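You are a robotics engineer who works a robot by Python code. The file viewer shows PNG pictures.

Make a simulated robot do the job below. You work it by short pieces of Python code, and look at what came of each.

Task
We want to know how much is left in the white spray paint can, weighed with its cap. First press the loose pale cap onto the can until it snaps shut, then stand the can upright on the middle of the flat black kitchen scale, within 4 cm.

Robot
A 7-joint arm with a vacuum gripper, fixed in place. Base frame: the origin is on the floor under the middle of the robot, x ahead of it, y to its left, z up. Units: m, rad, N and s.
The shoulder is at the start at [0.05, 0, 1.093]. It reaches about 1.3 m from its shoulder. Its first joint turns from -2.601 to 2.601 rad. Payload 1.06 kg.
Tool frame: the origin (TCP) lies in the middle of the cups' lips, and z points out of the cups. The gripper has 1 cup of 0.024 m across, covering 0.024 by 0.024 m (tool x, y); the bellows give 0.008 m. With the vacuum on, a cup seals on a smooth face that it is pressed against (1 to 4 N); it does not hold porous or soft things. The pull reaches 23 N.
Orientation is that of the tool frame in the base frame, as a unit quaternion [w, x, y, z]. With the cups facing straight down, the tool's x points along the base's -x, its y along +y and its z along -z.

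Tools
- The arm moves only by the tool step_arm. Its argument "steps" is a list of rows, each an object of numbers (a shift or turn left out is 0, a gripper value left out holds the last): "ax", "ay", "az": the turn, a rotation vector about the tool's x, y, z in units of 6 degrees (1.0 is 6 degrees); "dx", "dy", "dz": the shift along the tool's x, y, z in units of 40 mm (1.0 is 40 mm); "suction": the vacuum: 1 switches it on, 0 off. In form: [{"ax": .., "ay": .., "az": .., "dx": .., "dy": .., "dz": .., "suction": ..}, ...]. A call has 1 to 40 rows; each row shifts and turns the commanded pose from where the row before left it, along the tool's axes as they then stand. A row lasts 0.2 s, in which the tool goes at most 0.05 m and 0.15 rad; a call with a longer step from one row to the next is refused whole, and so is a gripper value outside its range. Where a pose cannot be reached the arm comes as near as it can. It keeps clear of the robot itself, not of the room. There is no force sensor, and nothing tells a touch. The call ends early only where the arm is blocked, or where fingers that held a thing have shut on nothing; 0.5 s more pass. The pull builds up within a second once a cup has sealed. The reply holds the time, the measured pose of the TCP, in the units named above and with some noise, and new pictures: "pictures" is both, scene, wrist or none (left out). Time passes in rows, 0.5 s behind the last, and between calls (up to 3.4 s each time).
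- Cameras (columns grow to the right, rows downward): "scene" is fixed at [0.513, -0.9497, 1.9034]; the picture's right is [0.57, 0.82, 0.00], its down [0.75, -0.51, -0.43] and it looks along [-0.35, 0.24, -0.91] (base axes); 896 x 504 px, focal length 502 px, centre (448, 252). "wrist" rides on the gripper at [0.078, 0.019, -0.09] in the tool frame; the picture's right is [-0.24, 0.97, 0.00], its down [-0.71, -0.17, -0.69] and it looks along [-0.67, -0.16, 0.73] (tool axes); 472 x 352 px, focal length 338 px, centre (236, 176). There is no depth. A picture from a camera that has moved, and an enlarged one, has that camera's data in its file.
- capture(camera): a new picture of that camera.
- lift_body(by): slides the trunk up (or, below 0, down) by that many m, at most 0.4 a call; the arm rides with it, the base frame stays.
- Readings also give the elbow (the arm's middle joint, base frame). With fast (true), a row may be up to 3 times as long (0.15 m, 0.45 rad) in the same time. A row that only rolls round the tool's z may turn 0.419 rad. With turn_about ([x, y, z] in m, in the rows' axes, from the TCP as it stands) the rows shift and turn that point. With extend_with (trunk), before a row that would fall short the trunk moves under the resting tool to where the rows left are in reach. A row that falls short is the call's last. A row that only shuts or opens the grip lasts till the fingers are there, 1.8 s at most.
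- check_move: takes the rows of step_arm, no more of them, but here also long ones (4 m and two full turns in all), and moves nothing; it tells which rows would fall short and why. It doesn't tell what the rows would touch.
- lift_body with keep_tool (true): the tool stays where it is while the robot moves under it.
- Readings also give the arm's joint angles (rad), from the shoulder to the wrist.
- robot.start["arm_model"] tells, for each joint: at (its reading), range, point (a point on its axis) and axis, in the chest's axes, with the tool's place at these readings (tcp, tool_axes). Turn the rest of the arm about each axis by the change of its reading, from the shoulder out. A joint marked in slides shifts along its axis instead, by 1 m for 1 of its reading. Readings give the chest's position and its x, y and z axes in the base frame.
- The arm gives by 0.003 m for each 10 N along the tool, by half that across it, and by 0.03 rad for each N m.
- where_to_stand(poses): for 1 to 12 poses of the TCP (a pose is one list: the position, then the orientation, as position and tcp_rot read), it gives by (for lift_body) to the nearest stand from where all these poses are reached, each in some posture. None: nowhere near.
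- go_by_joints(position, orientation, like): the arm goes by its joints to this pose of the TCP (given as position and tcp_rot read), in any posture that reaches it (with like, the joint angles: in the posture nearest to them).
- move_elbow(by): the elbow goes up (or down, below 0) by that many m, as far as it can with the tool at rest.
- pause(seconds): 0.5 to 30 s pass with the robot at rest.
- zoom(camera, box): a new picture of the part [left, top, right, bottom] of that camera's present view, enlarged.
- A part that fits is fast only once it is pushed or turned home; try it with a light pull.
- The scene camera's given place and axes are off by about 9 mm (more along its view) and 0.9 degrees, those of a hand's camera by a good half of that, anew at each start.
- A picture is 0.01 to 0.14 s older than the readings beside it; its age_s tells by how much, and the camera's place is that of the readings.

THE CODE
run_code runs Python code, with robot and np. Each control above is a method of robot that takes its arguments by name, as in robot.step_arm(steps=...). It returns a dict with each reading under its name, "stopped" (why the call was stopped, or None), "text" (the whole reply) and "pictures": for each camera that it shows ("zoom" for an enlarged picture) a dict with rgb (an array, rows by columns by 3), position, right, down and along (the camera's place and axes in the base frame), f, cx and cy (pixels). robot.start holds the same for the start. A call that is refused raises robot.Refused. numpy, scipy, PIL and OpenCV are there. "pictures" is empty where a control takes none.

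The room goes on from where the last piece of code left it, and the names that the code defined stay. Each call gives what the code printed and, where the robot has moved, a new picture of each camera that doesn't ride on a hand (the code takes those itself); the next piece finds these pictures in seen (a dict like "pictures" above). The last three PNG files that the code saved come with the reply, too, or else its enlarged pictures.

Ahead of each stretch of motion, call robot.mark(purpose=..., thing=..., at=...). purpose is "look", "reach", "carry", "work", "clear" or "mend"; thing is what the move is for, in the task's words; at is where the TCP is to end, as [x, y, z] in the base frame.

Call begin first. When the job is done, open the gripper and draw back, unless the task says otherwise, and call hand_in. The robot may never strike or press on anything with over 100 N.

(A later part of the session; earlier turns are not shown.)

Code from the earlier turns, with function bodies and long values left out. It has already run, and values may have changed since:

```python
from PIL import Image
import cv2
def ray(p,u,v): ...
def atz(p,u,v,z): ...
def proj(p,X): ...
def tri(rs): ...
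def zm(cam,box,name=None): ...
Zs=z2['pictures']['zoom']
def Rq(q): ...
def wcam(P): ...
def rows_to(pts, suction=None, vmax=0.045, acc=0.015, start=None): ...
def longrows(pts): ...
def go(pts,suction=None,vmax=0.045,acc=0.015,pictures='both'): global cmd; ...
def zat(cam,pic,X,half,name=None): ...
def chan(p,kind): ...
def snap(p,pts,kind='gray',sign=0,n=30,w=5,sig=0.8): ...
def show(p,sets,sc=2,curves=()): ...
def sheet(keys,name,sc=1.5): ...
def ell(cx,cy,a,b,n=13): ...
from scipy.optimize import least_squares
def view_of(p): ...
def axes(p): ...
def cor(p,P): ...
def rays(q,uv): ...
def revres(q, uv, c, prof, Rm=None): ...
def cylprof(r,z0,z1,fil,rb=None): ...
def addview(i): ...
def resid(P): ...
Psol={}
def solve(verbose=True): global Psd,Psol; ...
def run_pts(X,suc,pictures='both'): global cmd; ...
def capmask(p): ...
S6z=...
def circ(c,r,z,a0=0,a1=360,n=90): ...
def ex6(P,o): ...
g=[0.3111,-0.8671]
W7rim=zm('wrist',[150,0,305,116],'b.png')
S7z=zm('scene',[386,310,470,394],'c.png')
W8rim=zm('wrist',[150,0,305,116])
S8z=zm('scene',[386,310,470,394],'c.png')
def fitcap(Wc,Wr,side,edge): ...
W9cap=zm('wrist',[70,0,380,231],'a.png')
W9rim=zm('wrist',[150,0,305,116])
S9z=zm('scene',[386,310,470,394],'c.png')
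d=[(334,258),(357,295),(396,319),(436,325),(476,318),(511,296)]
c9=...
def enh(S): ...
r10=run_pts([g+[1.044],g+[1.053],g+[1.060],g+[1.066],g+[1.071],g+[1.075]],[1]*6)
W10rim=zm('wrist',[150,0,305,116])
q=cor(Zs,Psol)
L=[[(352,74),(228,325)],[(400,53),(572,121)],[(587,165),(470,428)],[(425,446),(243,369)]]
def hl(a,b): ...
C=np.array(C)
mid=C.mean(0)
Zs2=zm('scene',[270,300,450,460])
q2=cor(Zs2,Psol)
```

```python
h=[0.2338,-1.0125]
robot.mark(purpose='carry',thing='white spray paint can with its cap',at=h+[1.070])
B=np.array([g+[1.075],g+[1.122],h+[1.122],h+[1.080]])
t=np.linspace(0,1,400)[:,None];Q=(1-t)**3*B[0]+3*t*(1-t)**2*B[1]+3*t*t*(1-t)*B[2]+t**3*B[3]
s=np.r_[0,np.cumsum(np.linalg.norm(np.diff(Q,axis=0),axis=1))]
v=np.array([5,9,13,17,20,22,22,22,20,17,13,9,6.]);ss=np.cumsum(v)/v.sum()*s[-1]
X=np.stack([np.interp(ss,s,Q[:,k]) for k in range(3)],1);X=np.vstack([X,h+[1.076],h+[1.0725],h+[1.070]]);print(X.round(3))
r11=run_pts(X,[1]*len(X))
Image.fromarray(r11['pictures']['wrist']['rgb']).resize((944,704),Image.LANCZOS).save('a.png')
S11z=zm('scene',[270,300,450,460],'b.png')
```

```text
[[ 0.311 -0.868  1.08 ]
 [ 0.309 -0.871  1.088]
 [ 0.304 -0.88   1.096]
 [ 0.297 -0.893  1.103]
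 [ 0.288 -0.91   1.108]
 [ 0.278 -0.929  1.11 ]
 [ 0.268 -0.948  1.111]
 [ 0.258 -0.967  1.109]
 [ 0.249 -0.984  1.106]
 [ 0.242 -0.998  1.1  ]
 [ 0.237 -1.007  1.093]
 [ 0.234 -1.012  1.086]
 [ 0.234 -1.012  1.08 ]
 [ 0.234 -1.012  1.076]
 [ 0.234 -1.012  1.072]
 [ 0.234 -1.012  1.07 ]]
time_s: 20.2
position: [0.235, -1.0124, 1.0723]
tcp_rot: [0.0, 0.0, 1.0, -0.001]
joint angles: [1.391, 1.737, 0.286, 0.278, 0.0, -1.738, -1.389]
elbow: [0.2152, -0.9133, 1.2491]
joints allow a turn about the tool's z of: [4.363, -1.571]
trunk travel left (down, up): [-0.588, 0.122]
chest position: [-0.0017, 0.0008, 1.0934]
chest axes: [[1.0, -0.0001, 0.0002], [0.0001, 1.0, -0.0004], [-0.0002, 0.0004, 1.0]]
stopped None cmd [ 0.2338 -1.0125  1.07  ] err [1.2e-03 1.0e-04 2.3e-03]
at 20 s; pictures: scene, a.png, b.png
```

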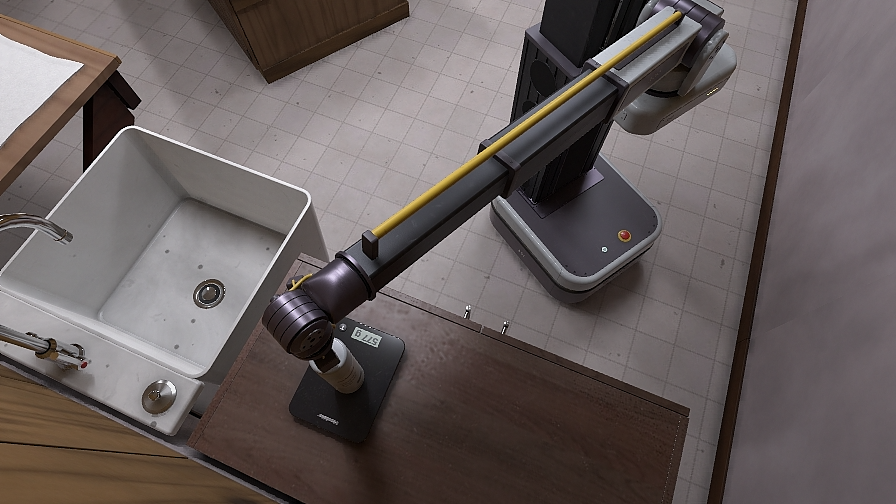

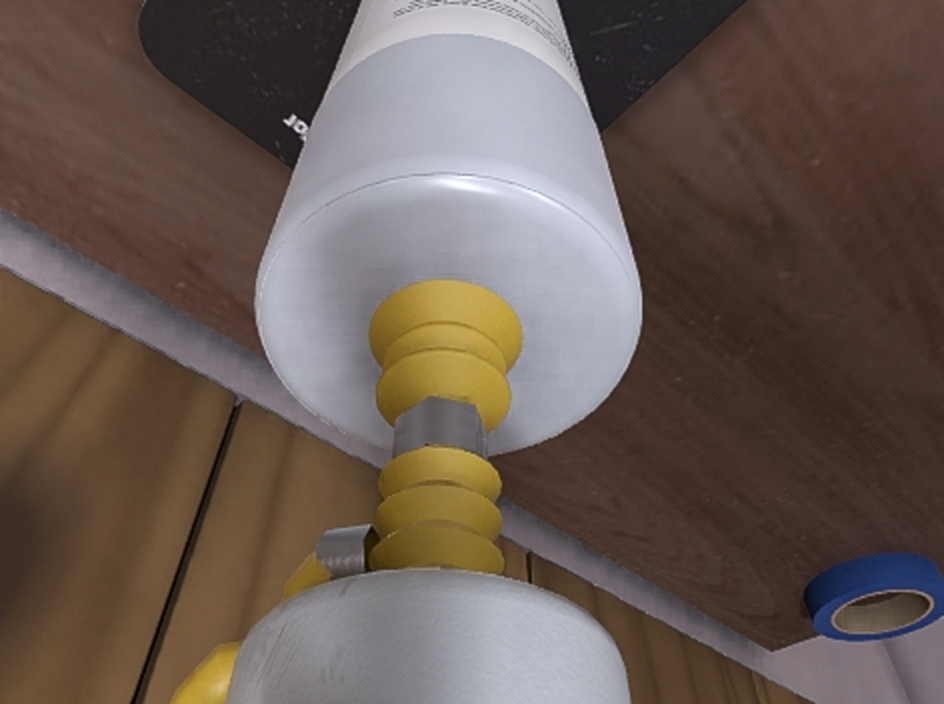

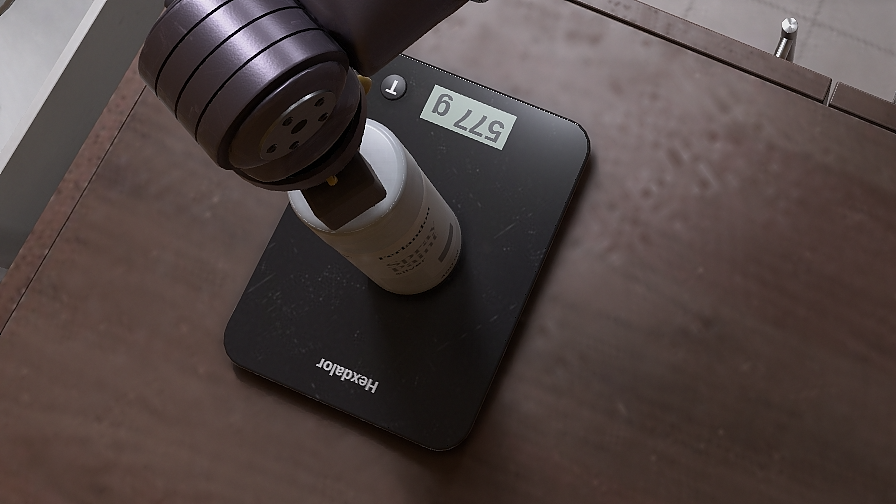

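```python
robot.mark(purpose='clear',thing='white spray paint can with its cap',at=[0.215,-0.965,1.21])
X=[h+[1.070]]*3+[h+[1.075],h+[1.085],h+[1.103],[0.232,-1.008,1.13],[0.227,-0.996,1.16],[0.221,-0.981,1.186],[0.217,-0.970,1.203],[0.215,-0.965,1.21]]
r12=run_pts(X,[0]*len(X))
W12=r12['pictures']['wrist']
Image.fromarray(W12['rgb']).resize((944,704),Image.LANCZOS).save('a.png')
S12z=zm('scene',[270,300,450,460]);q2=cor(S12z,Psol)
Image.fromarray(show(S12z,[[proj(q2,mid)]],1.3,[proj(q2,circ(mid,.033,.88)),proj(q2,circ(mid,.032,1.074))])).save('b.png')
S12c=zm('scene',[300,315,384,399],'c.png')
```

```text
time_s: 23.3
position: [0.216, -0.9641, 1.2101]
tcp_rot: [0.0, 0.0, 1.0, -0.001]
joint angles: [1.4, 1.878, 0.278, 0.269, 0.0, -1.878, -1.4]
elbow: [0.2005, -0.8719, 1.3707]
joints allow a turn about the tool's z of: [4.363, -1.571]
trunk travel left (down, up): [-0.588, 0.122]
chest position: [-0.0016, 0.0004, 1.0932]
chest axes: [[1.0, 0.0, 0.0001], [0.0, 1.0, 0.0], [-0.0001, 0.0, 1.0]]
stopped None cmd [ 0.215 -0.965  1.21 ] err [1.e-03 9.e-04 1.e-04]
at 23 s; pictures: scene, a.png, b.png, c.png
```

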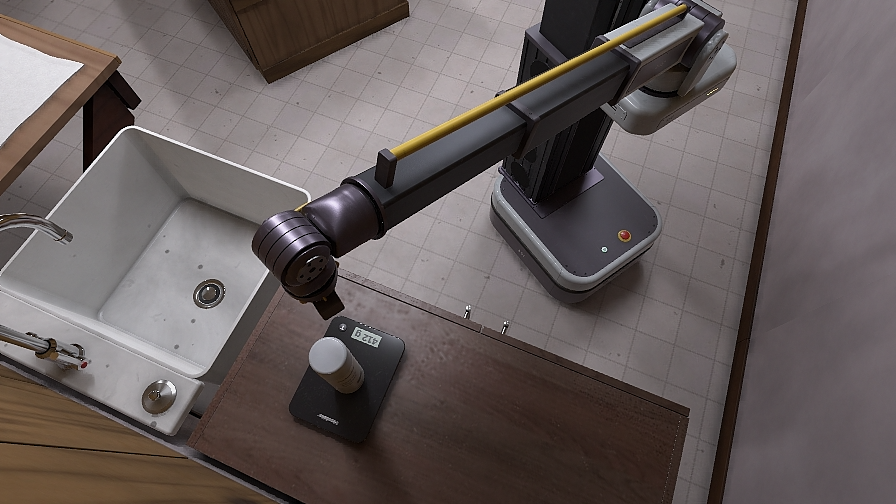

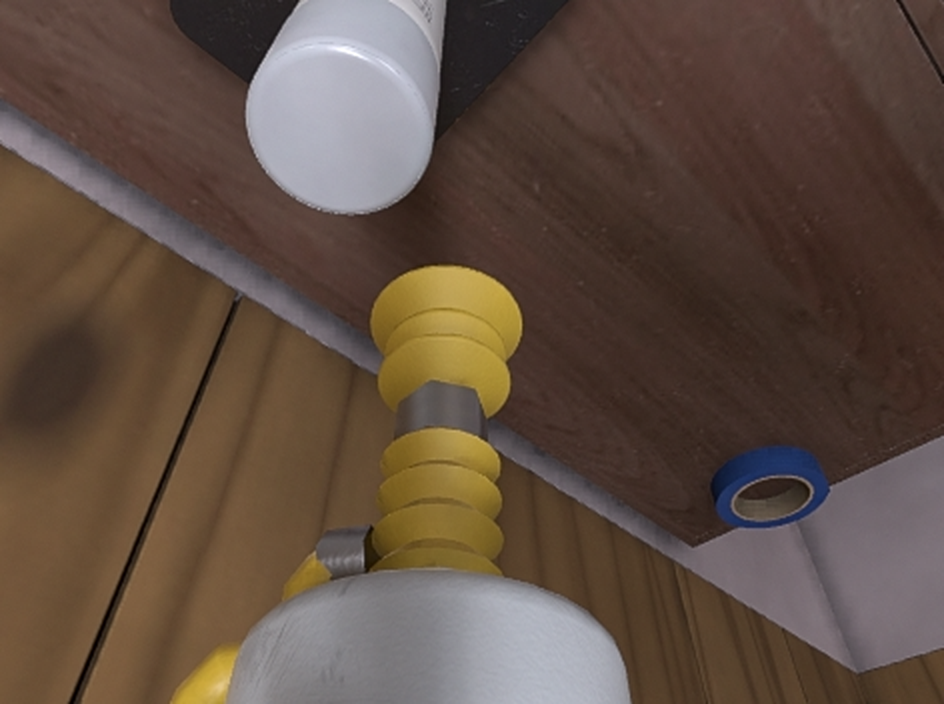

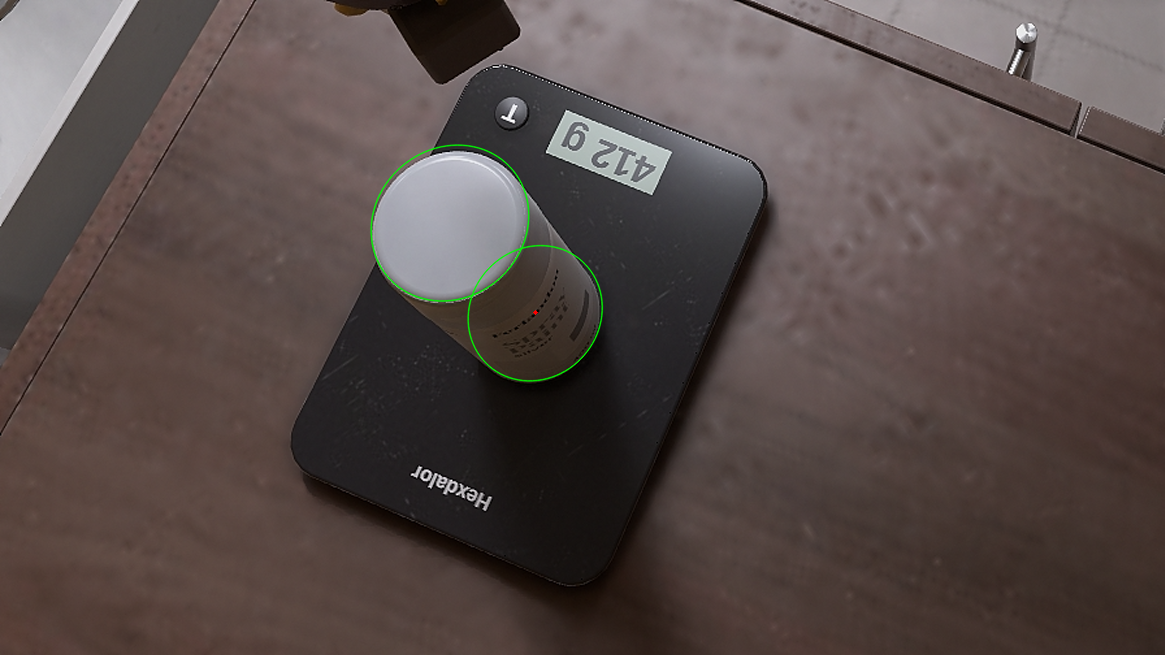

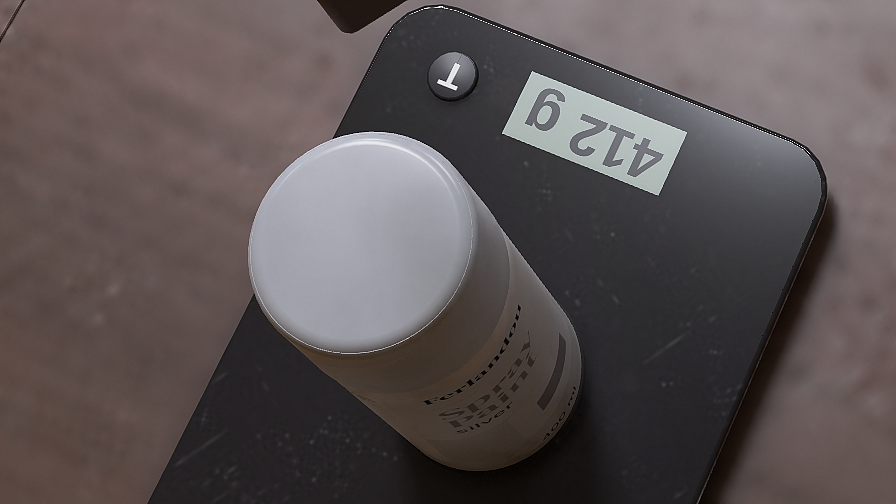

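Request:
hand_in()

```text
Handed in.
```

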